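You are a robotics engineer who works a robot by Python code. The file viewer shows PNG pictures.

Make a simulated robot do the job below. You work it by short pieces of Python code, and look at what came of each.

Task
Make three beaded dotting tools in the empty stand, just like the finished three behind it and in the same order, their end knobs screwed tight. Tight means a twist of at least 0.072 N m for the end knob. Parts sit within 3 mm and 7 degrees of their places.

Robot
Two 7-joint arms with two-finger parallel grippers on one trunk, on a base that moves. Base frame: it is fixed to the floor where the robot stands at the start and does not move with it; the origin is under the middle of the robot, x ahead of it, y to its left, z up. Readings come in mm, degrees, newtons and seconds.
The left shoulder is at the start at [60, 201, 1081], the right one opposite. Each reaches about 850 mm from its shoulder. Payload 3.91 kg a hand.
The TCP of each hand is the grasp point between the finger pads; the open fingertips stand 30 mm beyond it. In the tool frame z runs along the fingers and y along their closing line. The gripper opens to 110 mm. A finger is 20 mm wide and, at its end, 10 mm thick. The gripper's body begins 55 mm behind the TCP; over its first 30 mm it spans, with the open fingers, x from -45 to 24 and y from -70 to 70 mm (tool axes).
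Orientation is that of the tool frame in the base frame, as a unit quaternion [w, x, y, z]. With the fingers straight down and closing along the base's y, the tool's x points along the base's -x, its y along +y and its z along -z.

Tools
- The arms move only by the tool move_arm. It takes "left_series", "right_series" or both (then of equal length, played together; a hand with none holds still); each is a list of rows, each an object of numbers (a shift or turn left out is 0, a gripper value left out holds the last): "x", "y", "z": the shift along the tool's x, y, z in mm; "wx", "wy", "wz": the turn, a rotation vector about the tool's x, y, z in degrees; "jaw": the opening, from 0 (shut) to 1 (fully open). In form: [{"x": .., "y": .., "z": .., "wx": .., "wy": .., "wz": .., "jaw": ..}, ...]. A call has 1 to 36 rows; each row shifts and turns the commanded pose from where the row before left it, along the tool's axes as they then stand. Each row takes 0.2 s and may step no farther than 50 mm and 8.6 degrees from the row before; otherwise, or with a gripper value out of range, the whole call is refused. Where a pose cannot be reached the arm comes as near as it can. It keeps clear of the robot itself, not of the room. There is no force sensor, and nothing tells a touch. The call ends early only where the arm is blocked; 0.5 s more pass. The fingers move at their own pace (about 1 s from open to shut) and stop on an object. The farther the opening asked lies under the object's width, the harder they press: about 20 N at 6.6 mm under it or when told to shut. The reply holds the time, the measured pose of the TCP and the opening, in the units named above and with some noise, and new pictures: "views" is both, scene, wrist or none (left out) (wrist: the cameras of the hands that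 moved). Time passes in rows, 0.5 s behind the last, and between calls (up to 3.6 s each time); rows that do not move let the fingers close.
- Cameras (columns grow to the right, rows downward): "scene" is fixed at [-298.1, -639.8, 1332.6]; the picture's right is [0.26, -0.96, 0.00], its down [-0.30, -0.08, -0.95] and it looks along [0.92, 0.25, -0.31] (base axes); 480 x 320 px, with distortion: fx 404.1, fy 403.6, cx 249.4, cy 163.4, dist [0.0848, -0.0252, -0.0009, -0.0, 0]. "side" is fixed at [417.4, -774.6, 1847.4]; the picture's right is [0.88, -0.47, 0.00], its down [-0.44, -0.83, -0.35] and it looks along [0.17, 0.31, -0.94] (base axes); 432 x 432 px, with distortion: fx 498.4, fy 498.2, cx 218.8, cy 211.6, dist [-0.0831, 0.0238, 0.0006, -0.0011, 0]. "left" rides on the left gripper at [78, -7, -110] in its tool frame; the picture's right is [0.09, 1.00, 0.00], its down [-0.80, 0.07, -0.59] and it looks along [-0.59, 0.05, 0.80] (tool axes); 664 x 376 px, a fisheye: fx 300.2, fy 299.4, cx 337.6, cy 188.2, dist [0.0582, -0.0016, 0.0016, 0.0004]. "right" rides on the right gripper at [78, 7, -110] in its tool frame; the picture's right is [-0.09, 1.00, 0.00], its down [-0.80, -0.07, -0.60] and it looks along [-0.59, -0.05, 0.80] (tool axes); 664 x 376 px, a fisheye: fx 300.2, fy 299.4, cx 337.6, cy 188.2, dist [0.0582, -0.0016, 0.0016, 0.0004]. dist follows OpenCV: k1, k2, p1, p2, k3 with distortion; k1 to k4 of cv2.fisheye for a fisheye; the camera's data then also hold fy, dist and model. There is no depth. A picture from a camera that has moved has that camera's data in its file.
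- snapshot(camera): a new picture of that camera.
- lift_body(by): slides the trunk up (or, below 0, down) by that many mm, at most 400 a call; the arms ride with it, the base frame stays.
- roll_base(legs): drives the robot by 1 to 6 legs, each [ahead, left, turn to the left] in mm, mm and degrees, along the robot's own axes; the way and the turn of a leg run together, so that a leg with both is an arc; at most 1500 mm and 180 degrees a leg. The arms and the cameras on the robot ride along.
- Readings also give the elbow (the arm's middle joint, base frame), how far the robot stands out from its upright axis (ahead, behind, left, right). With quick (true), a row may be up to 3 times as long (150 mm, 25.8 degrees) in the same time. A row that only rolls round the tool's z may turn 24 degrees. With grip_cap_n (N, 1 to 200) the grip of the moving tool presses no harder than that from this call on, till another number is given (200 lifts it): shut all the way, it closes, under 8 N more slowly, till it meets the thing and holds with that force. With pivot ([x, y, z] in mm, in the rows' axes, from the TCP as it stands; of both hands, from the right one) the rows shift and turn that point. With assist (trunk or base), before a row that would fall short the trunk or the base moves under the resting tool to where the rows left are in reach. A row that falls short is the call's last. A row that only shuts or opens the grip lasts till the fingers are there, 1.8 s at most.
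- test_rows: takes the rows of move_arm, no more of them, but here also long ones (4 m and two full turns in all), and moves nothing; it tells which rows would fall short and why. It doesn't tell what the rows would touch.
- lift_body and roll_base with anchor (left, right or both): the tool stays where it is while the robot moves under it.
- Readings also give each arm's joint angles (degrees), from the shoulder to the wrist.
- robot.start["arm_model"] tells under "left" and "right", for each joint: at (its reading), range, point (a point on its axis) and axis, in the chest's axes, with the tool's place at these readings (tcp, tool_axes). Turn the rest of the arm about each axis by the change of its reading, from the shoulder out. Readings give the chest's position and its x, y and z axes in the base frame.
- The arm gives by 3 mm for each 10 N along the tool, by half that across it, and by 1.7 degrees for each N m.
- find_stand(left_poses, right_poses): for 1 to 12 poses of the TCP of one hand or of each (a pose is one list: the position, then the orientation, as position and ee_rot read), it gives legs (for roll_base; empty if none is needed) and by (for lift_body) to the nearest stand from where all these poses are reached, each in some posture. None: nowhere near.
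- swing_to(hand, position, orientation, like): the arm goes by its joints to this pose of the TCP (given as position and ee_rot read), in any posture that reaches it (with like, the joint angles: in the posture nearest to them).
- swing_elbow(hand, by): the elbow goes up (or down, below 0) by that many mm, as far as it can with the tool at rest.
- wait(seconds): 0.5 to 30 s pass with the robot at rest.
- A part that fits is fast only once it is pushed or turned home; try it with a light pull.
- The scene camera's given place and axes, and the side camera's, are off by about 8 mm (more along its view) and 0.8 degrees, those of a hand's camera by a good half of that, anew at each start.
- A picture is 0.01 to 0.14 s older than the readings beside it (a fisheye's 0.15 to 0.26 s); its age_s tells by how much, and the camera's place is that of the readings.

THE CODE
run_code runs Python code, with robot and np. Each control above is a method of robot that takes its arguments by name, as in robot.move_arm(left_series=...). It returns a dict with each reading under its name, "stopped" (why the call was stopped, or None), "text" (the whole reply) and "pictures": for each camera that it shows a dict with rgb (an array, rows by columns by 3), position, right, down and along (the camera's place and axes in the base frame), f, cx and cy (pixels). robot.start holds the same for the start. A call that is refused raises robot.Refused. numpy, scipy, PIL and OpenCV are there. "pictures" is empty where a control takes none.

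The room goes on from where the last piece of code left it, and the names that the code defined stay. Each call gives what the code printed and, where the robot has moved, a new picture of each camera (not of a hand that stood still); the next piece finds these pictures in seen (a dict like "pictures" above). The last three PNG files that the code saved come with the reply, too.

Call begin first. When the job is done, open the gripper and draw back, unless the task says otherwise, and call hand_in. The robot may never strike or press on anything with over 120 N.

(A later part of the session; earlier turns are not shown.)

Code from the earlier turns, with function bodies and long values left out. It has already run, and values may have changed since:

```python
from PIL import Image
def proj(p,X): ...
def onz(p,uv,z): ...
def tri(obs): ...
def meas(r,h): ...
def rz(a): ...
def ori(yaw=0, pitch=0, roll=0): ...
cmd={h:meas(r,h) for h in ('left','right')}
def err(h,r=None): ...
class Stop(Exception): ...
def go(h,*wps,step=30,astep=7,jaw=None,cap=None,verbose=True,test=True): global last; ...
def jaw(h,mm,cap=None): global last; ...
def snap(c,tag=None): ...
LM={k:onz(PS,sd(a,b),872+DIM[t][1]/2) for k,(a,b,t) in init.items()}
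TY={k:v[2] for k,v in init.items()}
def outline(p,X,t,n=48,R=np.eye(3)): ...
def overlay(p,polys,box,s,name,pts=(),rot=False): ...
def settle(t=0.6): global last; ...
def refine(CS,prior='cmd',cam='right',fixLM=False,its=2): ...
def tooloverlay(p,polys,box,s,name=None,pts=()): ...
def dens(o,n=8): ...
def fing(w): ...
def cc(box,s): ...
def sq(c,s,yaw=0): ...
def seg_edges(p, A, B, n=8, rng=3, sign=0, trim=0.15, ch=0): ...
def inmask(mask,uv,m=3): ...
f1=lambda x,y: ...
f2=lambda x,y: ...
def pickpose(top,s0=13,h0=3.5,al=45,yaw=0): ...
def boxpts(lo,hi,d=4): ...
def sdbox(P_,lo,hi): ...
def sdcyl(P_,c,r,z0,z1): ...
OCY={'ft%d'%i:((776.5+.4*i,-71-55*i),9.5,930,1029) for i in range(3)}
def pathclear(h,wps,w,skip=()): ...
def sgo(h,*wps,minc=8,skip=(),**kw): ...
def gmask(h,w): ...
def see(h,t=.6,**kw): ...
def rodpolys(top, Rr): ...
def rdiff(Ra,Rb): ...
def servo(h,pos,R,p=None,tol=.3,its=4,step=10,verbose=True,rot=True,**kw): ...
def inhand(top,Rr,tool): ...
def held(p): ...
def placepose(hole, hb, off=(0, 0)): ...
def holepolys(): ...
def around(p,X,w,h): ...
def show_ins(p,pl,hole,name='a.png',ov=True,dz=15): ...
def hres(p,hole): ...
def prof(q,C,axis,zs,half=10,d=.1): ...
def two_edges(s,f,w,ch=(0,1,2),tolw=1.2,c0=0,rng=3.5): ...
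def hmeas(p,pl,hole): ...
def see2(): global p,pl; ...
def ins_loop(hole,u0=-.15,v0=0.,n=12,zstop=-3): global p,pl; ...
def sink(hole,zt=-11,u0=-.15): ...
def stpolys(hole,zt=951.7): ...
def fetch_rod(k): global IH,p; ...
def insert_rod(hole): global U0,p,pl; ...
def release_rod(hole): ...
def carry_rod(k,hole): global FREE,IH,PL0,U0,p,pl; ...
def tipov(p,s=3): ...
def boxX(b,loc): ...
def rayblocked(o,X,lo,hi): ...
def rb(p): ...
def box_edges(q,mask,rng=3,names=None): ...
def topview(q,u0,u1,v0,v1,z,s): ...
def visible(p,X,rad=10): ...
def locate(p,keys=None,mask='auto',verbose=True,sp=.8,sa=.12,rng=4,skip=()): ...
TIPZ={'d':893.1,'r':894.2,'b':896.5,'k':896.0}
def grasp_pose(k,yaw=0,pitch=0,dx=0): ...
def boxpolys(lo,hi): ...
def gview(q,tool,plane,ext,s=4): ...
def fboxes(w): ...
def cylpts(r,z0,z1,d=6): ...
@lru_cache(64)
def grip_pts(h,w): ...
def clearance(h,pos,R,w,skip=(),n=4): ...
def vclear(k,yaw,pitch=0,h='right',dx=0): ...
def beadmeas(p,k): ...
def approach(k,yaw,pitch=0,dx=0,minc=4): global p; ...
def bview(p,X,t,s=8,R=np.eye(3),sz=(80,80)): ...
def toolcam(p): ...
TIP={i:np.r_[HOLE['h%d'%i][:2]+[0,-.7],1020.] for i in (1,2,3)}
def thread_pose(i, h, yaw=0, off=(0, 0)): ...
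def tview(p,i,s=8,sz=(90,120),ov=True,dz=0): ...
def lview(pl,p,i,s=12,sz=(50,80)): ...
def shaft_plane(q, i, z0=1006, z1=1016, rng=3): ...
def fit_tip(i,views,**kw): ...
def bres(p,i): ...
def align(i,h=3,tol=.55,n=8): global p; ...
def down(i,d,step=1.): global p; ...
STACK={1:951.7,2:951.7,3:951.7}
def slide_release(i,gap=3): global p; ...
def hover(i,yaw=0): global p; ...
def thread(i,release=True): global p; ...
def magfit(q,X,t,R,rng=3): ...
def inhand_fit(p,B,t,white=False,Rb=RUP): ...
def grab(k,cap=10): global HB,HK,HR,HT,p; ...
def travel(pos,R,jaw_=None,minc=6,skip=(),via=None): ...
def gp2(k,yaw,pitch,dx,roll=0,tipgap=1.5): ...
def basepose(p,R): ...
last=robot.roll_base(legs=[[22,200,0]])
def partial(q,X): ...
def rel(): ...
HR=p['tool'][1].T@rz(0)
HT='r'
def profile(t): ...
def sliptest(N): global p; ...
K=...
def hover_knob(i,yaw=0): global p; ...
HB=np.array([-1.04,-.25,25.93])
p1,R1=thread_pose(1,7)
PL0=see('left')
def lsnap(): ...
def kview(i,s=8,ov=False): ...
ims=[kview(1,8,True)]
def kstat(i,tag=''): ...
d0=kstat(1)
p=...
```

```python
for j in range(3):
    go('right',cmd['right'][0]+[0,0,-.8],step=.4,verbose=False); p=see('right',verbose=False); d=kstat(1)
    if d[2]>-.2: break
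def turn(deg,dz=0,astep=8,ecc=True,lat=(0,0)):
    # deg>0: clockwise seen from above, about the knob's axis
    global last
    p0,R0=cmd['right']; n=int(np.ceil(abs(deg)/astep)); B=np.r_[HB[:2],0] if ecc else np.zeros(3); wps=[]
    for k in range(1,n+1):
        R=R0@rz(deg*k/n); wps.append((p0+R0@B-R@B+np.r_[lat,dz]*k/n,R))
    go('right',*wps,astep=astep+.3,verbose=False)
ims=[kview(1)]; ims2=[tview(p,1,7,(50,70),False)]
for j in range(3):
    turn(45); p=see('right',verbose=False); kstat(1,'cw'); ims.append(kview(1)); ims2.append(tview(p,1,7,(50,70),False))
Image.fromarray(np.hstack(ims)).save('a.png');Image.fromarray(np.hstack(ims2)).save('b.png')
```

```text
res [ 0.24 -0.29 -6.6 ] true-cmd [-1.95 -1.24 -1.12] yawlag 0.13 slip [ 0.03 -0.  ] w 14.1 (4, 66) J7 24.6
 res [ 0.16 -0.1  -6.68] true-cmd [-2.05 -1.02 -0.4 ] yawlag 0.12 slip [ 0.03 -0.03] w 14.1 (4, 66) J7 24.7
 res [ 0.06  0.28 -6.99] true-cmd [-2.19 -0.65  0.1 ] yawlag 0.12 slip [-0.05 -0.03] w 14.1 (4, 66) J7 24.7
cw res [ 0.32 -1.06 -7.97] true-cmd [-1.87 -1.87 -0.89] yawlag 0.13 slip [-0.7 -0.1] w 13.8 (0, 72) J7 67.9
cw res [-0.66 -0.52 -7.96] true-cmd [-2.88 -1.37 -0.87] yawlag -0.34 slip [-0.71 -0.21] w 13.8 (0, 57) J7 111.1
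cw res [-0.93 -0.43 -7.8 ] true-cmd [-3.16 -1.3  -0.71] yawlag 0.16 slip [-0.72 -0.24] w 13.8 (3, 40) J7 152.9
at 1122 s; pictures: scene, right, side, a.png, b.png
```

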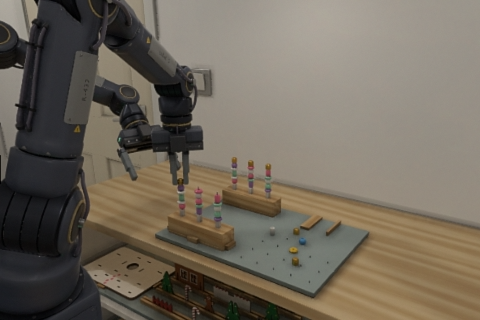

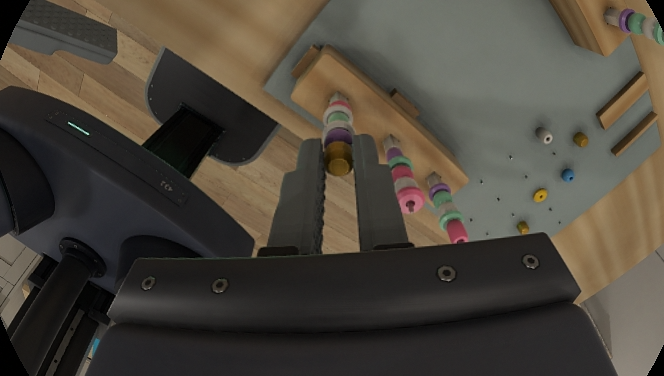

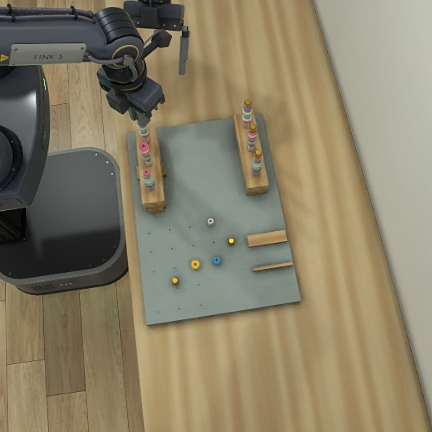

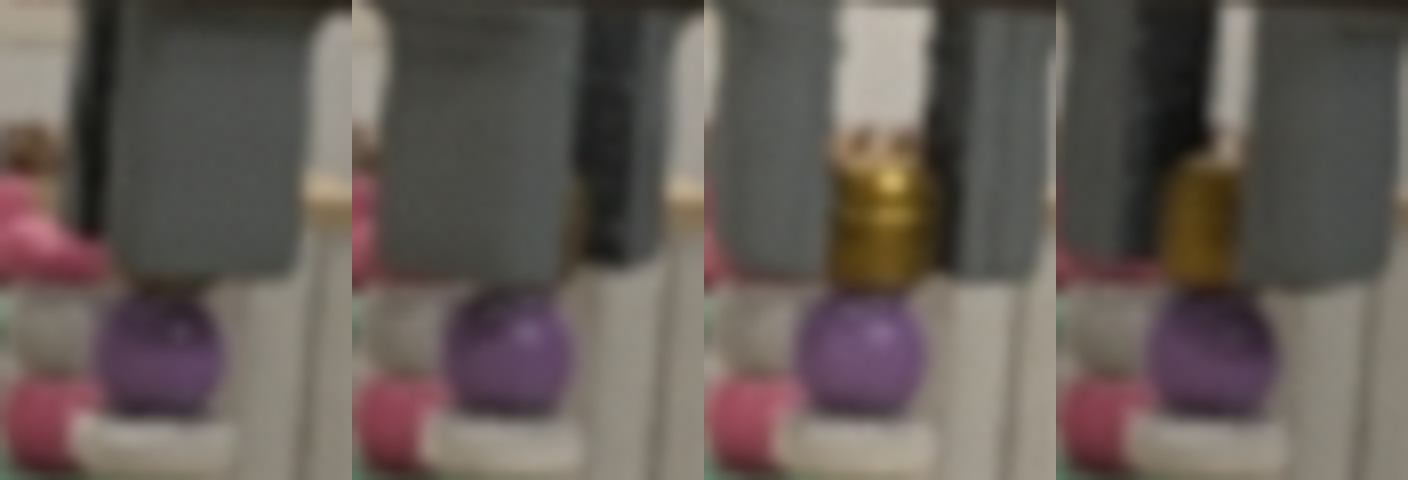

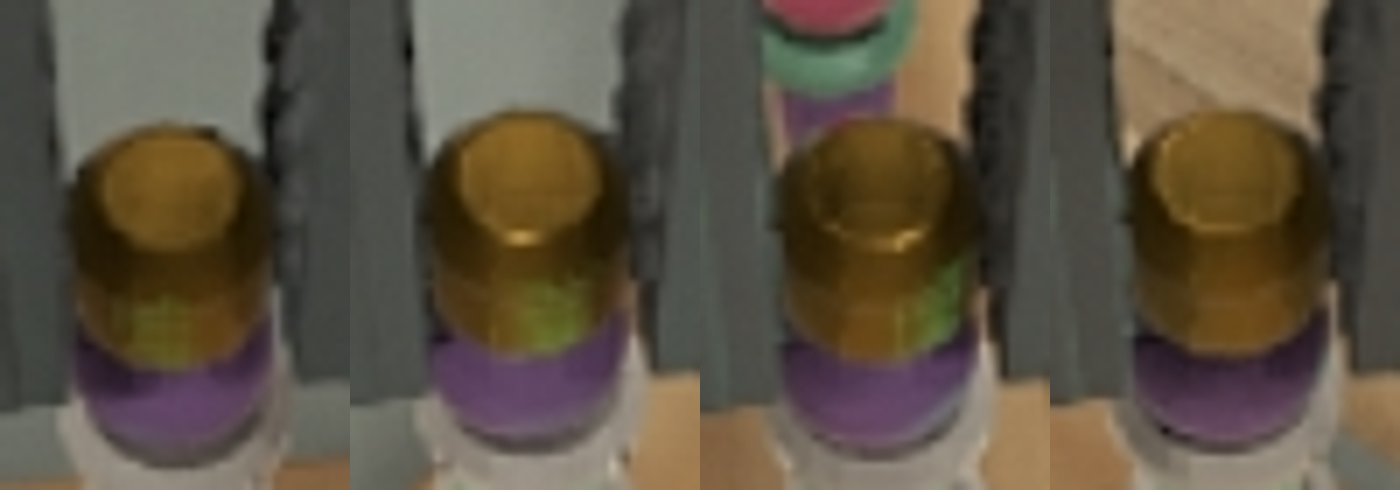

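```python
def sideview(i,s=7):
    q=lsnap(); return overlay(q,[],around(q,TIP[i]-[0,0,35],50,140),s,None,[proj(q,np.r_[TIP[i][:2],z]+[14,0,0]) for z in (951.7,1012.5)],rot=True)
turn(-45) if False else None
a=sideview(1); z0=p['tool'][0][2]
go('right',cmd['right'][0]+[0,0,4.5],step=1,verbose=False); p=see('right',verbose=False); kstat(1,'pull'); b=sideview(1); print('hand rose',p['tool'][0][2]-z0)
go('right',cmd['right'][0]+[0,0,-4.5],step=1,verbose=False); p=see('right',verbose=False); kstat(1,'back'); c=sideview(1)
Image.fromarray(np.hstack([a,b,c])).save('a.png')
```

```text
pull res [-1.19 -0.81 -3.32] true-cmd [-3.38 -1.7  -0.74] yawlag 0.20 slip [-0.71 -0.23] w 13.8 (3, 41) J7 152.9
hand rose 4.473794939721074
back res [-1.21 -0.41 -7.84] true-cmd [-3.45 -1.31 -0.75] yawlag 0.23 slip [-0.74 -0.21] w 13.8 (3, 40) J7 152.8
at 1125 s; pictures: scene, side, a.png
```

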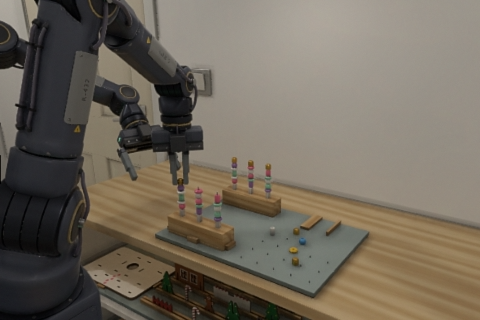

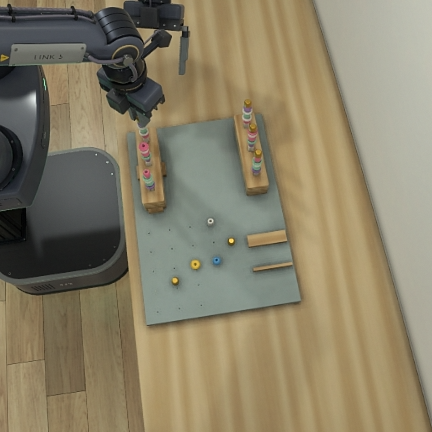

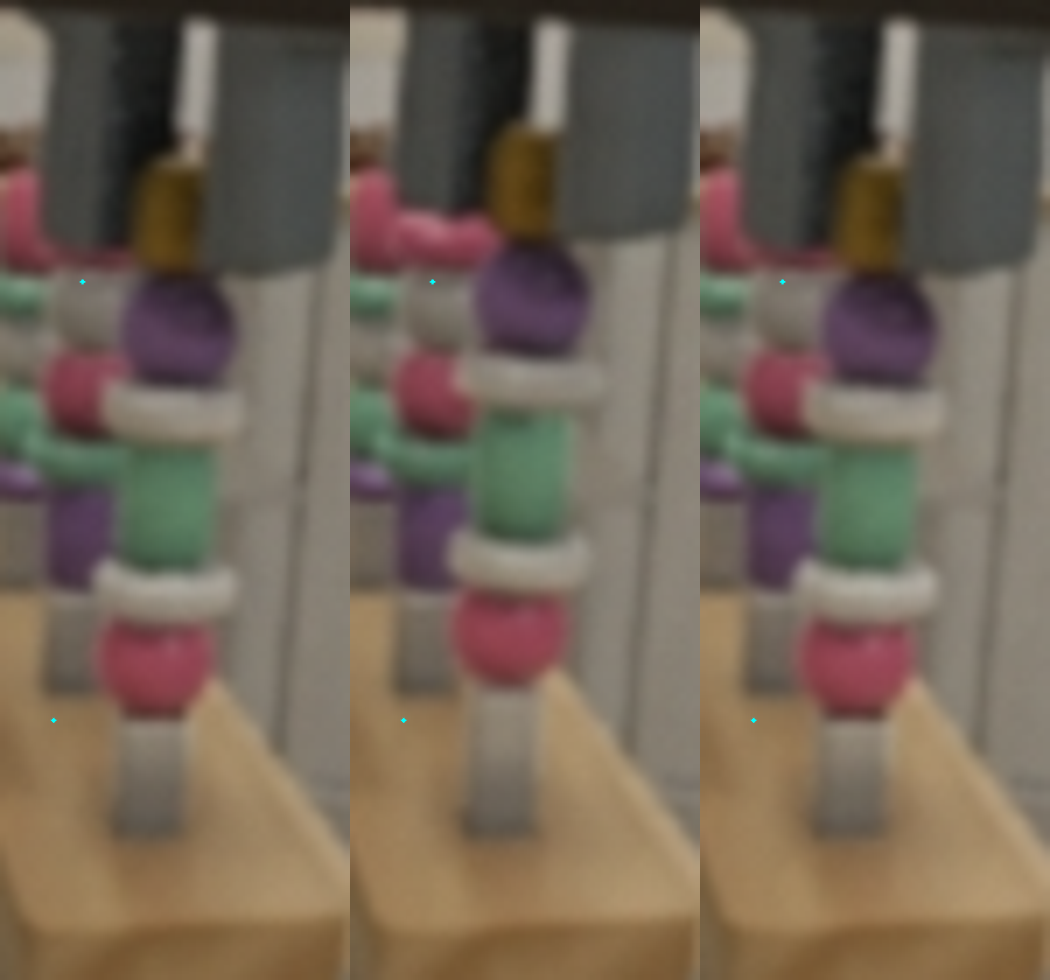

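```python
print(jaw('right',23))
KZ=1020.2
def curyaw(): R=cmd['right'][1]; return np.degrees(np.arctan2(-R[0,1],R[1,1]))
def spin(deg,step=12):
    # pure roll about the tool's z; deg>0 clockwise from above
    global last
    n=int(np.ceil(abs(deg)/step)); rows=[{'wz':float(deg/n)}]*n
    for k in range(0,n,36):
        last=robot.move_arm(right_series=rows[k:k+36])
        if last['stopped']: print(last['text']); cmd['right']=meas(last,'right'); raise Stop(last['stopped'])
    cmd['right']=(cmd['right'][0],cmd['right'][1]@rz(deg))
def knobpos(i,q,X0=None):
    X0=np.r_[TIP[i][:2],KZ] if X0 is None else X0
    e=magfit(q,X0,'k',np.eye(3),4); return onz(q,e['uv'],KZ),e
go('right',cmd['right'][0]+[1,.4,.8],verbose=False)
spin(-135-70,20); obs=[];FREE_L=[]
for j in range(15):
    spin(10,5); p=see('right',verbose=False); K,e=knobpos(1,p); obs.append((p,e['uv']))
    FREE_L.append((curyaw(),rdiff(p['tool'][1],cmd['right'][1])[2],rdiff(p['meas'][1],cmd['right'][1])[2],last['right_joint angles'][6]))
    print('yaw %.0f lag vis %.2f meas %.2f'%FREE_L[-1][:3],'J7',FREE_L[-1][3],'knob',K,'rms %.2f'%e['rms'],'tcp',p['tool'][0])
print(tri(obs)[0]); F=np.array(FREE_L); print(F[:,1:3].mean(0),F[:,1:3].std(0))
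```

```text
22.7
yaw 60 lag vis 0.14 meas 0.15 J7 -32.3 knob [ 567.93  -72.62 1020.2 ] rms 0.37 tcp [ 568.87  -71.82 1044.9 ]
yaw 50 lag vis 0.10 meas 0.15 J7 -23.0 knob [ 567.91  -72.71 1020.2 ] rms 0.29 tcp [ 568.68  -72.45 1045.6 ]
yaw 40 lag vis 0.13 meas 0.28 J7 -13.4 knob [ 568.37  -72.68 1020.2 ] rms 0.27 tcp [ 569.84  -72.08 1044.48]
yaw 30 lag vis 0.13 meas 0.10 J7 -3.8 knob [ 568.53  -72.8  1020.2 ] rms 0.28 tcp [ 570.1   -71.29 1045.49]
yaw 20 lag vis 0.15 meas 0.23 J7 5.5 knob [ 568.32  -73.   1020.2 ] rms 0.26 tcp [ 570.35  -71.9  1044.95]
yaw 10 lag vis 0.09 meas 0.25 J7 15.2 knob [ 568.42  -73.21 1020.2 ] rms 0.30 tcp [ 568.98  -72.27 1044.14]
yaw -0 lag vis -0.00 meas -0.04 J7 25.0 knob [ 568.37  -73.32 1020.2 ] rms 0.34 tcp [ 569.46  -72.11 1044.87]
yaw -10 lag vis 0.19 meas 0.22 J7 34.1 knob [ 568.44  -73.6  1020.2 ] rms 0.25 tcp [ 569.59  -73.71 1044.54]
yaw -20 lag vis 0.11 meas 0.14 J7 44.4 knob [ 568.39  -73.93 1020.2 ] rms 0.37 tcp [ 569.31  -72.71 1044.05]
yaw -30 lag vis 0.12 meas 0.22 J7 53.9 knob [ 568.31  -74.04 1020.2 ] rms 0.40 tcp [ 568.94  -72.   1043.88]
yaw -40 lag vis 0.10 meas 0.07 J7 63.4 knob [ 568.42  -74.11 1020.2 ] rms 0.27 tcp [ 568.92  -72.33 1045.14]
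yaw -50 lag vis 0.16 meas 0.18 J7 72.7 knob [ 568.04  -74.17 1020.2 ] rms 0.32 tcp [ 569.98  -73.04 1044.6 ]
yaw -60 lag vis 0.13 meas 0.12 J7 82.3 knob [ 567.91  -74.32 1020.2 ] rms 0.45 tcp [ 569.99  -72.21 1045.62]
yaw -70 lag vis 0.10 meas 0.14 J7 91.8 knob [ 567.78  -74.48 1020.2 ] rms 0.26 tcp [ 570.36  -72.12 1045.16]
yaw -80 lag vis 0.07 meas 0.09 J7 101.0 knob [ 567.46  -74.06 1020.2 ] rms 0.32 tcp [ 570.01  -72.38 1044.78]
[ 567.46  -73.33 1021.89]
[0.12 0.15] [0.04 0.08]
at 1150 s; pictures: scene, right, side
```

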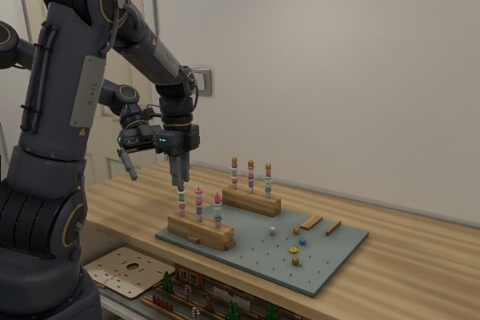

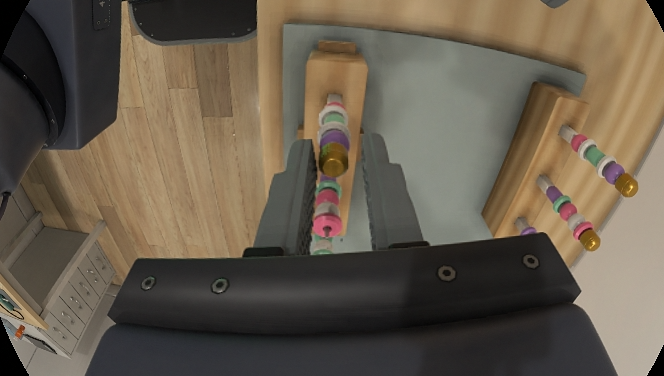

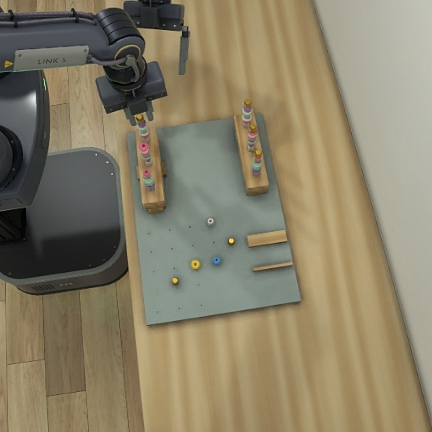

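```python
import inspect
q=lsnap(); Image.fromarray(q['rgb']).resize((1328,752),Image.LANCZOS).save('a.png')
Image.fromarray(sideview(1,7)).save('b.png')
p=see('right'); print(p['tool'][0],curyaw(),knobpos(1,p)[0])
print(OCY)
```

```text
loc 609 0 57 d [ 0.01 -0.38  0.16  0.01 -0.02  0.  ] rms None
[ 569.98  -72.36 1044.86] -80.05697378479147 [ 567.48  -74.05 1020.2 ]
{'ft0': ((776.5, -71), 9.4, 930, 1013.5), 'ft1': ((776.8, -126), 9.4, 930, 1013.5), 'ft2': ((777.1, -181), 9.4, 930, 1013.5), 'r3': (array([ 567.55, -183.81]), 3, 930, 1021), 'r2': (array([ 567.13, -128.76]), 3, 930, 1021), 'r1': (array([566.79, -73.68]), 3, 930, 1021), 'pin548_0': ((548, -261.0), 1.4, 890, 898), 'pin548_1': ((548, -301.15), 1.4, 890, 898), 'pin548_2': ((548, -341.3), 1.4, 890, 898), 'pin548_3': ((548, -381.45), 1.4, 890, 898), 'pin548_4': ((548, -421.6), 1.4, 890, 898), 'pin590_0': ((590.3, -261.0), 1.4, 890, 898), 'pin590_1': ((590.3, -301.15), 1.4, 890, 898), 'pin590_2': ((590.3, -341.3), 1.4, 890, 898), 'pin590_3': ((590.3, -381.45), 1.4, 890, 898), 'pin590_4': ((590.3, -421.6), 1.4, 890, 898), 'pin632_0': ((632.3, -261.0), 1.4, 890, 898), 'pin632_1': ((632.3, -301.15), 1.4, 890, 898), 'pin632_3': ((632.3, -381.45), 1.4, 890, 898), 'pin632_4': ((632.3, -421.6), 1.4, 890, 898), 'pin674_1': ((674.3, -301.15), 1.4, 890, 898), 'rh1': (array([566.79, -73.68]), 7, 930, 952), 'rh2': (array([ 567.13, -128.76]), 7, 930, 952), 'rh3': (array([ 567.55, -183.81]), 7, 930, 952), 'fk0': ((776.5, -71), 7, 1010, 1029), 'fk1': ((776.8, -126), 7, 1010, 1029), 'fk2': ((777.1, -181), 7, 1010, 1029), 'rs3': (array([ 567.67, -183.4 ]), 9.6, 950, 1012.5), 'rs1': (array([568.11, -73.43]), 9.6, 950, 1012.5), 'rs2': (array([ 567.73, -128.31]), 9.6, 950, 1012.5)}
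at 1151 s; pictures: scene, side, a.png, b.png
```

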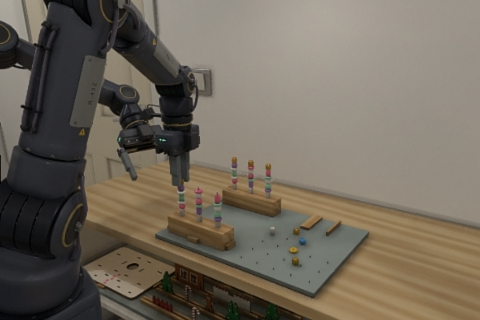

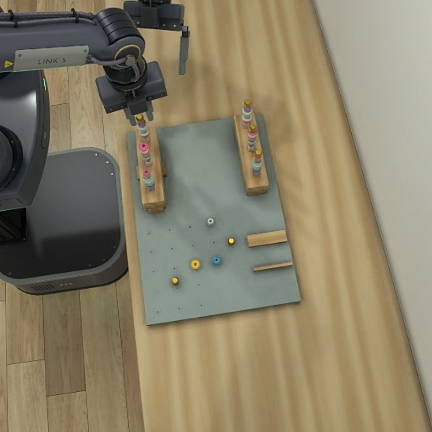

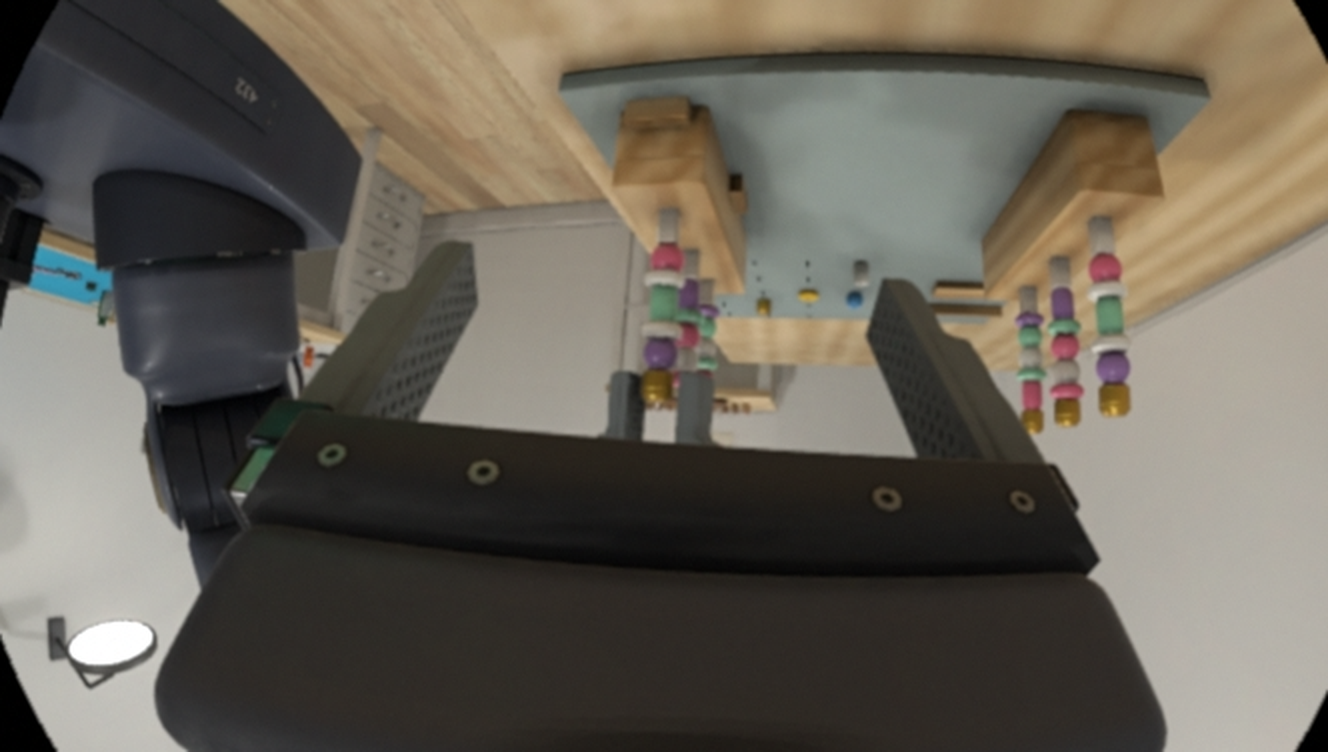

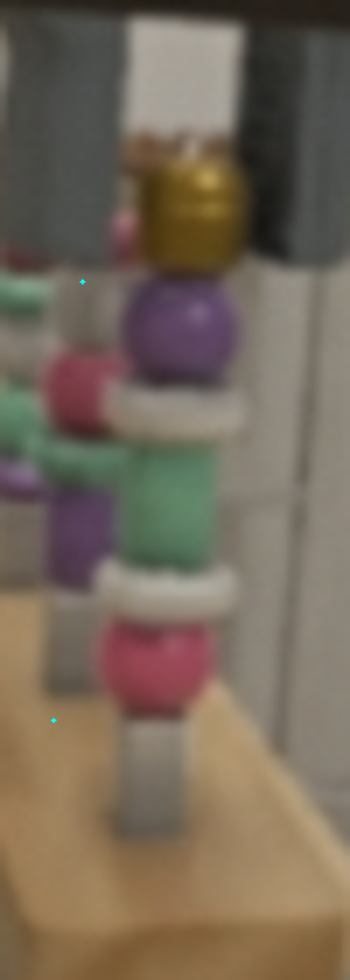

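```python
KZ=1021.9
def centre(i,z=1045.3,tol=.5,n=5,K=None):
    global p
    for j in range(n):
        p=see('right',verbose=False); X,e=knobpos(i,p)
        T=np.r_[(X[:2] if K is None else K),z]; d=T-p['tool'][0]
        print('  knob',X[:2],'rms %.2f'%e['rms'],'res',-d,p['nlm'],'yaw %.1f'%curyaw())
        if np.abs(d[:2]).max()<tol and abs(d[2])<.9: return True
        assert np.abs(d).max()<4.5
        go('right',cmd['right'][0]+d*(1 if j==0 else .7),step=2,verbose=False)
    return False
jaw('right',26)
centre(1)
spin(-220,15)
centre(1)
print(last['right_joint angles'],rdiff(p['tool'][1],ori(curyaw())))
Image.fromarray(sideview(1,6)).save('b.png')
```

```text
knob [567.51 -73.25] rms 0.39 res [2.26 0.95 0.06] (0, 55) yaw -80.1
  knob [567.78 -73.4 ] rms 0.44 res [-0.19  0.18 -0.08] (0, 55) yaw -80.1
  knob [568.01 -73.46] rms 0.36 res [-0.51  0.45 -0.06] (0, 19) yaw 139.9
  knob [568.09 -73.32] rms 0.37 res [ 0.02 -0.56  1.04] (0, 20) yaw 139.9
  knob [567.8 -73.6] rms 0.34 res [-0.6  -0.24 -0.32] (0, 19) yaw 139.9
  knob [568.04 -73.53] rms 0.40 res [ 0.    0.69 -0.55] (0, 19) yaw 139.9
  knob [568.08 -73.46] rms 0.36 res [-0.02  0.65 -0.54] (0, 19) yaw 139.9
[-1.4, 17.6, 16.2, 106.9, -26.5, 64.6, -109.4] [0.34 0.11 0.11]
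at 1162 s; pictures: scene, right, side, b.png
```

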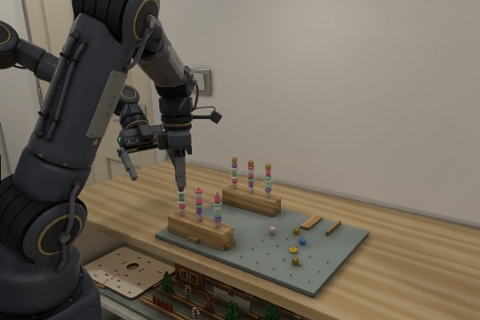

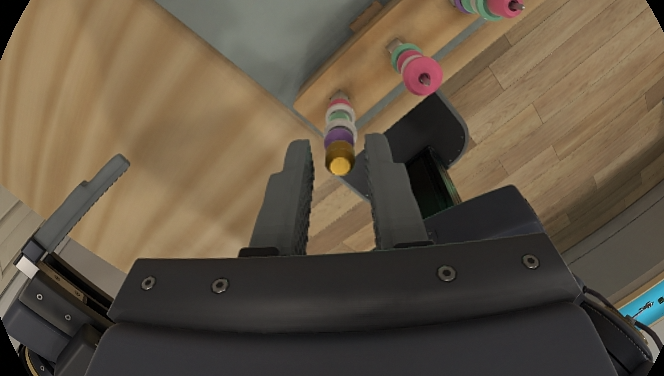

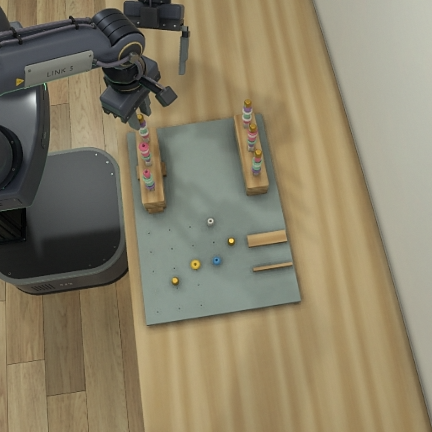

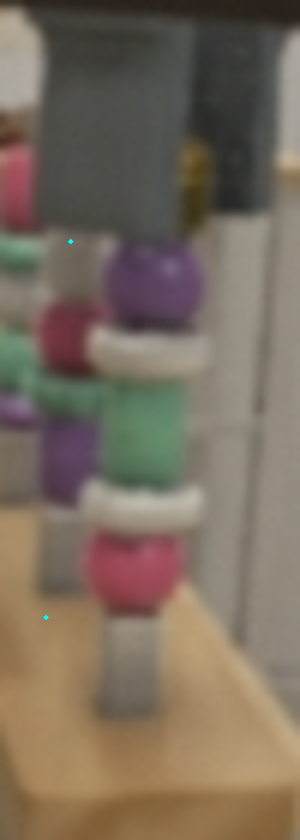

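```python
def lagstep(i,deg=10,step=5,pr=True):
    global p
    spin(deg,step); p=see('right',verbose=False)
    l=rdiff(p['tool'][1],cmd['right'][1])[2]; d=p['tool'][0]-cmd['right'][0]
    lm=rdiff(meas(last,'right')[1],cmd['right'][1])[2]
    if pr: print('yaw %.0f lag %.2f measlag %.2f'%(curyaw(),l,lm),'true',p['tool'][0],'t-c',d,'w',last['right_width'],p['nlm'])
    return l
print(jaw('right',0,cap=200))
ims=[sideview(1,4)]
for n in range(4):
    lagstep(1,20,5)
    ims.append(sideview(1,4))
Image.fromarray(np.hstack(ims)).save('b.png')
```

```text
14.1
yaw 120 lag 0.32 measlag 0.37 true [ 567.59  -73.87 1046.23] t-c [-3.28 -0.39 -0.78] w 14.0 (0, 25)
yaw 100 lag 0.19 measlag 0.16 true [ 567.34  -73.53 1045.69] t-c [-3.53 -0.06 -1.32] w 14.0 (0, 35)
yaw 80 lag 0.13 measlag 0.17 true [ 567.3   -74.38 1045.9 ] t-c [-3.56 -0.91 -1.11] w 14.0 (0, 45)
yaw 60 lag 0.03 measlag 0.04 true [ 566.67  -74.41 1045.25] t-c [-4.19 -0.94 -1.76] w 13.8 (0, 43)
at 1170 s; pictures: scene, right, side, b.png
```

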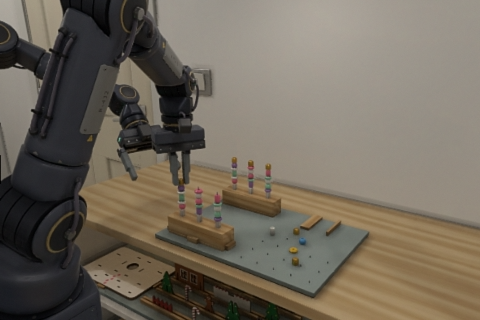

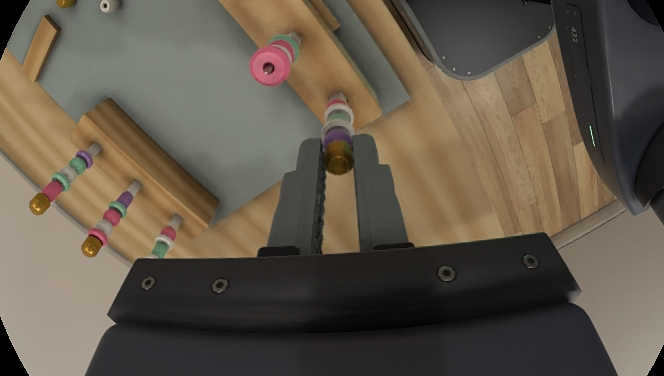

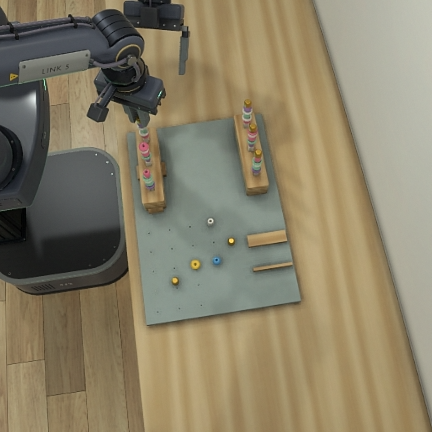

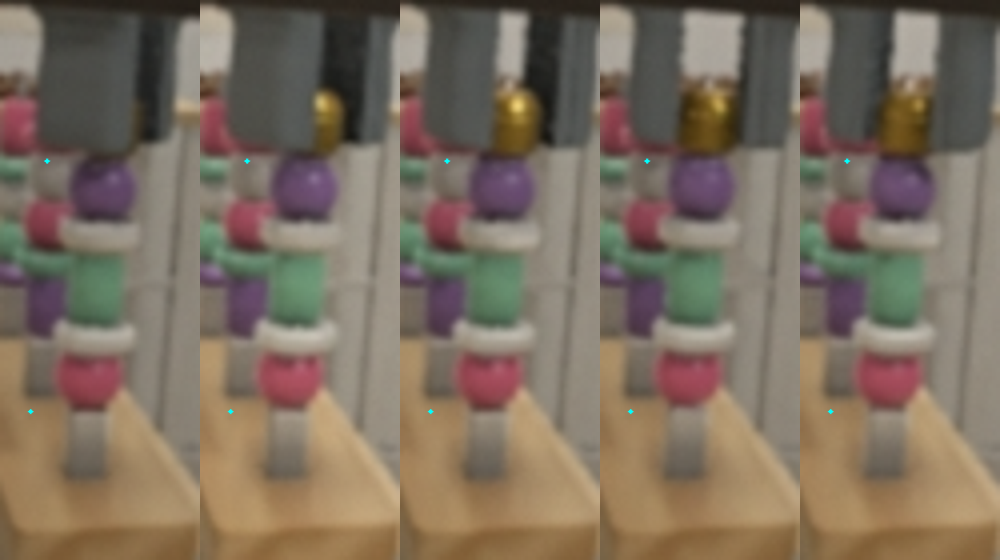

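```python
print(np.round(FREE_L,2))
L=[lagstep(1,10,5) for n in range(14)]
print('mean lag',np.mean(L),'free',np.mean(FREE_L))
Image.fromarray(sideview(1,6)).save('b.png')
```

```text
[[ 59.94   0.14   0.15 -32.3 ]
 [ 49.94   0.1    0.15 -23.  ]
 [ 39.94   0.13   0.28 -13.4 ]
 [ 29.94   0.13   0.1   -3.8 ]
 [ 19.94   0.15   0.23   5.5 ]
 [  9.94   0.09   0.25  15.2 ]
 [ -0.06  -0.    -0.04  25.  ]
 [-10.06   0.19   0.22  34.1 ]
 [-20.06   0.11   0.14  44.4 ]
 [-30.06   0.12   0.22  53.9 ]
 [-40.06   0.1    0.07  63.4 ]
 [-50.06   0.16   0.18  72.7 ]
 [-60.06   0.13   0.12  82.3 ]
 [-70.06   0.1    0.14  91.8 ]
 [-80.06   0.07   0.09 101.  ]]
yaw 50 lag 0.10 measlag 0.15 true [ 566.72  -73.65 1045.14] t-c [-4.15 -0.17 -1.87] w 13.8 (1, 42)
yaw 40 lag 0.27 measlag 0.28 true [ 567.2   -73.27 1045.39] t-c [-3.67  0.2  -1.61] w 13.8 (2, 40)
yaw 30 lag -0.08 measlag -0.02 true [ 567.59  -73.91 1045.47] t-c [-3.28 -0.44 -1.54] w 13.8 (4, 50)
yaw 20 lag 0.06 measlag 0.00 true [ 568.47  -73.74 1045.34] t-c [-2.4  -0.27 -1.67] w 13.8 (4, 61)
yaw 10 lag 0.12 measlag 0.14 true [ 568.16  -74.08 1045.25] t-c [-2.71 -0.61 -1.75] w 13.8 (4, 76)
yaw -0 lag 0.16 measlag 0.20 true [ 567.74  -73.88 1045.14] t-c [-3.12 -0.41 -1.87] w 13.8 (4, 65)
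yaw -10 lag 0.10 measlag 0.11 true [ 567.24  -73.81 1045.11] t-c [-3.63 -0.34 -1.89] w 13.8 (4, 68)
yaw -20 lag -0.02 measlag 0.03 true [ 568.49  -74.4  1045.52] t-c [-2.38 -0.93 -1.49] w 13.8 (1, 69)
yaw -30 lag 0.08 measlag -0.04 true [ 569.39  -74.1  1045.55] t-c [-1.47 -0.63 -1.46] w 13.8 (1, 72)
yaw -40 lag 0.35 measlag 0.32 true [ 567.73  -74.31 1044.84] t-c [-3.14 -0.84 -2.17] w 13.8 (0, 73)
yaw -50 lag 0.32 measlag 0.43 true [ 567.64  -74.6  1045.06] t-c [-3.23 -1.13 -1.95] w 13.8 (0, 69)
yaw -60 lag 0.29 measlag 0.37 true [ 568.34  -75.1  1044.89] t-c [-2.53 -1.63 -2.12] w 13.8 (0, 70)
yaw -70 lag 0.14 measlag 0.14 true [ 568.08  -74.6  1045.32] t-c [-2.79 -1.13 -1.69] w 13.8 (0, 68)
yaw -80 lag 0.13 measlag 0.09 true [ 567.12  -74.2  1045.18] t-c [-3.74 -0.73 -1.83] w 13.8 (0, 57)
mean lag 0.14417605582041443 free 6.166300602903638
at 1188 s; pictures: scene, right, side, b.png
```

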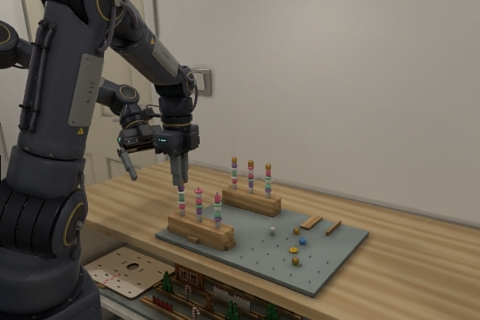

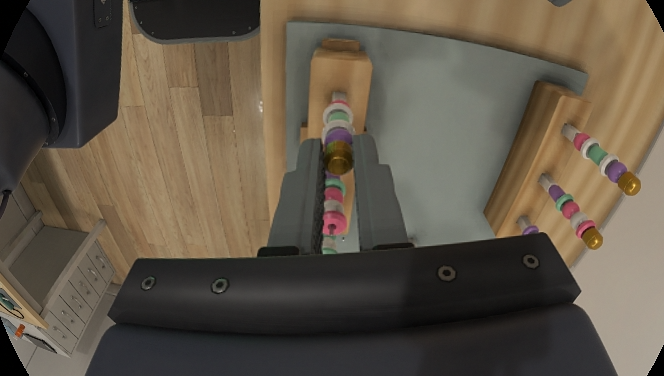

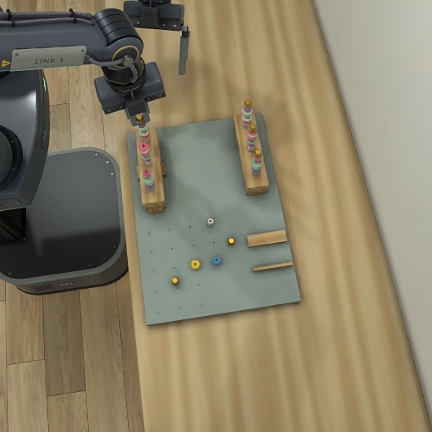

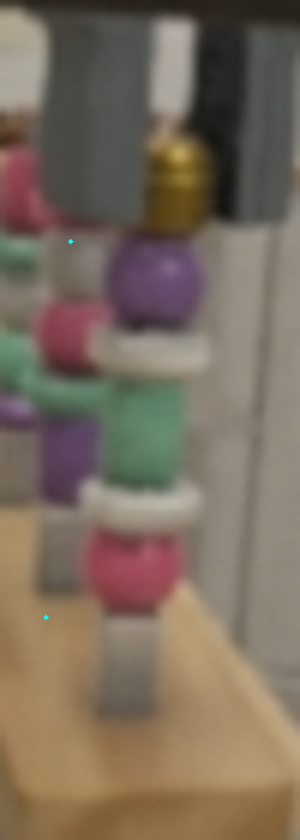

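```python
def kcrop(s=7):
    im=Image.fromarray(p['rgb']).crop((315,125,365,185)); return np.array(im.resize((50*s,60*s),Image.BICUBIC))
ims=[]
for n in range(5):
    lagstep(1,10,5); ims.append(kcrop(5))
jaw('right',26)
spin(-270,15)
centre(1,tol=.7,n=3)
print(jaw('right',0,cap=200))
ims2=[]
for n in range(5):
    lagstep(1,16,4); ims2.append(kcrop(5))
Image.fromarray(np.vstack([np.hstack(ims),np.hstack(ims2)])).save('a.png')
Image.fromarray(sideview(1,6)).save('b.png')
```

```text
yaw -90 lag -0.09 measlag -0.04 true [ 568.    -74.36 1045.21] t-c [-2.87 -0.89 -1.79] w 13.8 (0, 57)
yaw -100 lag 0.18 measlag 0.33 true [ 567.21  -75.51 1045.46] t-c [-3.66 -2.04 -1.55] w 13.8 (0, 44)
yaw -110 lag 0.17 measlag 0.33 true [ 567.37  -75.29 1045.29] t-c [-3.5  -1.82 -1.72] w 13.8 (1, 43)
yaw -120 lag 0.19 measlag 0.26 true [ 568.2   -75.11 1045.26] t-c [-2.67 -1.64 -1.75] w 13.8 (2, 44)
yaw -130 lag 0.23 measlag 0.40 true [ 568.46  -74.67 1045.22] t-c [-2.4  -1.19 -1.78] w 13.8 (3, 46)
  knob [567.92 -73.57] rms 0.38 res [ 0.02 -0.42  0.38] (0, 20) yaw 139.9
13.6
yaw 124 lag 0.25 measlag 0.20 true [ 567.71  -73.6  1045.37] t-c [-3.15 -0.13 -1.64] w 13.6 (0, 25)
yaw 108 lag 0.20 measlag 0.20 true [ 567.7   -73.05 1045.59] t-c [-3.16  0.42 -1.42] w 13.6 (0, 29)
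yaw 92 lag 0.09 measlag 0.09 true [ 567.92  -73.77 1045.79] t-c [-2.95 -0.3  -1.22] w 13.6 (0, 37)
yaw 76 lag 0.25 measlag 0.27 true [ 568.21  -73.4  1045.39] t-c [-2.66  0.07 -1.61] w 13.6 (0, 46)
yaw 60 lag 0.05 measlag 0.00 true [ 567.7   -73.43 1045.39] t-c [-3.17  0.04 -1.62] w 13.6 (0, 43)
at 1210 s; pictures: scene, right, side, a.png, b.png
```

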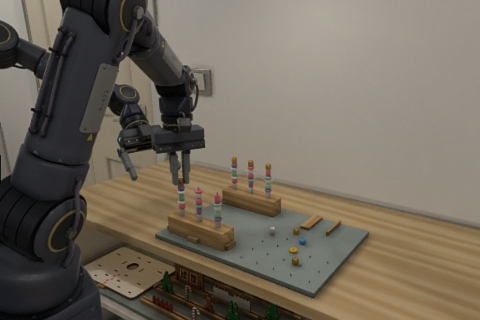

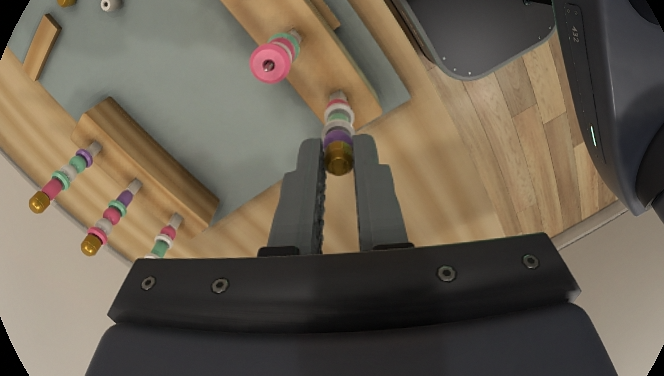

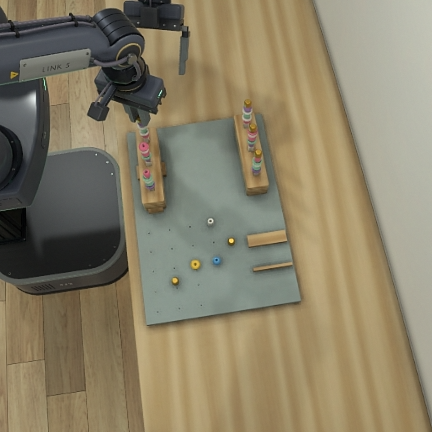

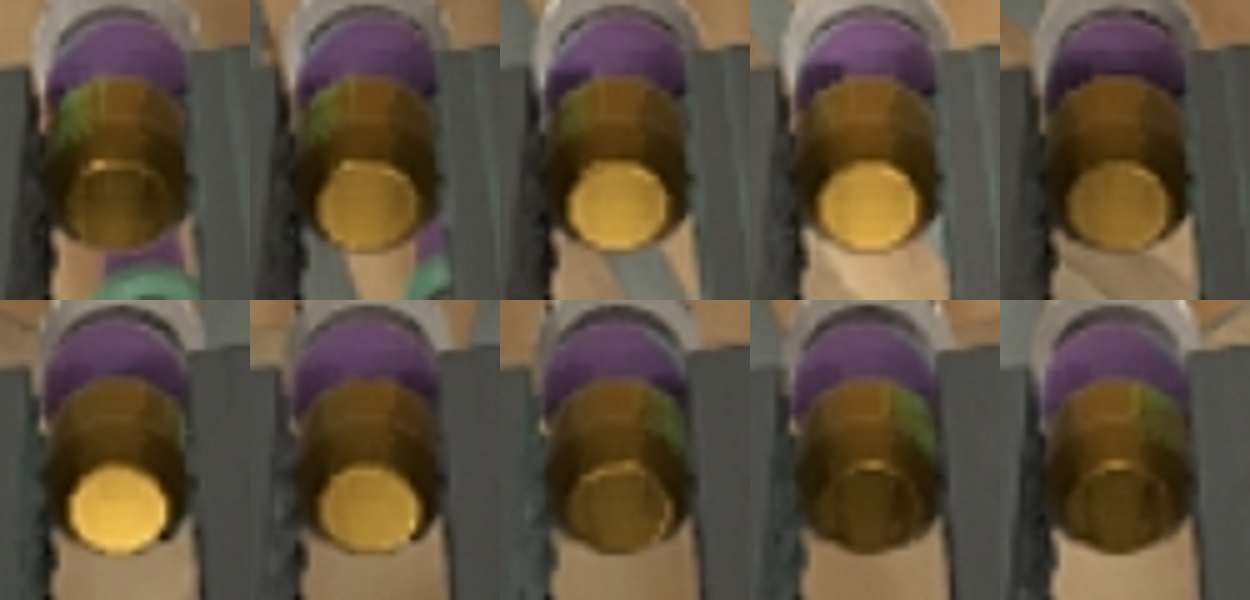

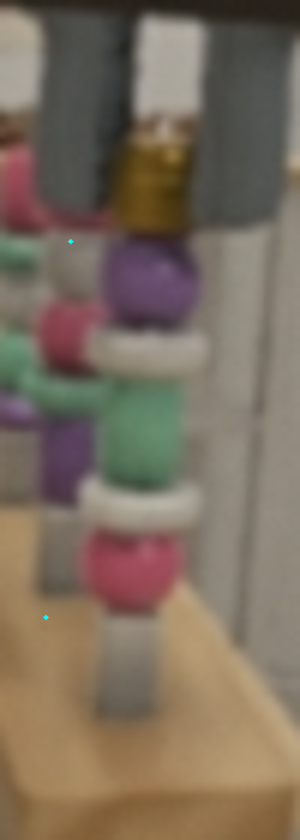

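```python
def sheet(ims,n,name):
    ims=list(ims)
    while len(ims)%n: ims.append(np.zeros_like(ims[0]))
    Image.fromarray(np.vstack([np.hstack(ims[k:k+n]) for k in range(0,len(ims),n)])).save(name)
def kcrop(s=5,gain=1.7):
    im=Image.fromarray(p['rgb']).crop((320,134,360,180)); a=np.array(im.resize((40*s,46*s),Image.BICUBIC)).astype(float)*gain
    return np.clip(a,0,255).astype(np.uint8)
ims=[];L=[]
for n in range(19):
    L.append(lagstep(1,10,5)); ims.append(kcrop(5))
print('mean lag',np.mean(L[:14]))
sheet(ims,7,'a.png')
Image.fromarray(sideview(1,6)).save('b.png')
```

```text
yaw 50 lag 0.29 measlag 0.29 true [ 567.6   -73.77 1045.37] t-c [-3.27 -0.3  -1.64] w 13.6 (1, 42)
yaw 40 lag 0.15 measlag 0.28 true [ 567.72  -73.97 1044.97] t-c [-3.14 -0.5  -2.04] w 13.6 (2, 40)
yaw 30 lag 0.18 measlag 0.21 true [ 568.32  -73.87 1045.23] t-c [-2.54 -0.4  -1.78] w 13.6 (4, 51)
yaw 20 lag 0.24 measlag 0.23 true [ 567.88  -74.   1045.17] t-c [-2.98 -0.53 -1.84] w 13.6 (4, 62)
yaw 10 lag 0.22 measlag 0.25 true [ 567.29  -73.96 1046.38] t-c [-3.57 -0.49 -0.63] w 13.6 (4, 76)
yaw -0 lag 0.36 measlag 0.43 true [ 568.1   -73.74 1045.63] t-c [-2.76 -0.26 -1.38] w 13.6 (4, 67)
yaw -10 lag 0.47 measlag 0.47 true [ 568.29  -74.33 1045.06] t-c [-2.57 -0.86 -1.95] w 13.6 (5, 67)
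yaw -20 lag 0.17 measlag 0.14 true [ 568.27  -73.99 1045.59] t-c [-2.6  -0.52 -1.41] w 13.6 (2, 69)
yaw -30 lag 0.20 measlag 0.22 true [ 568.46  -74.51 1045.65] t-c [-2.4  -1.04 -1.36] w 13.6 (1, 72)
yaw -40 lag 0.29 measlag 0.42 true [ 568.2   -74.76 1045.83] t-c [-2.67 -1.29 -1.18] w 13.6 (0, 71)
yaw -50 lag 0.21 measlag 0.18 true [ 568.98  -74.75 1046.26] t-c [-1.89 -1.28 -0.75] w 13.6 (0, 70)
yaw -60 lag 0.26 measlag 0.37 true [ 568.66  -75.21 1045.78] t-c [-2.21 -1.74 -1.23] w 13.6 (0, 70)
yaw -70 lag 0.33 measlag 0.47 true [ 568.35  -74.92 1045.37] t-c [-2.51 -1.45 -1.64] w 13.6 (0, 68)
yaw -80 lag 0.30 measlag 0.41 true [ 567.63  -74.78 1045.71] t-c [-3.24 -1.31 -1.3 ] w 13.6 (0, 57)
yaw -90 lag 0.21 measlag 0.28 true [ 567.45  -74.95 1045.28] t-c [-3.42 -1.48 -1.73] w 13.6 (0, 57)
yaw -100 lag 0.24 measlag 0.43 true [ 567.54  -74.75 1045.6 ] t-c [-3.33 -1.28 -1.41] w 13.6 (0, 44)
yaw -110 lag 0.30 measlag 0.33 true [ 566.86  -75.68 1045.14] t-c [-4.01 -2.21 -1.87] w 13.6 (1, 43)
yaw -120 lag 0.23 measlag 0.26 true [ 567.93  -75.21 1045.69] t-c [-2.93 -1.74 -1.32] w 13.6 (2, 44)
yaw -130 lag 0.06 measlag 0.04 true [ 567.4   -74.57 1045.75] t-c [-3.46 -1.1  -1.26] w 13.6 (3, 46)
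mean lag 0.2623206995811697
at 1235 s; pictures: scene, right, side, a.png, b.png
```

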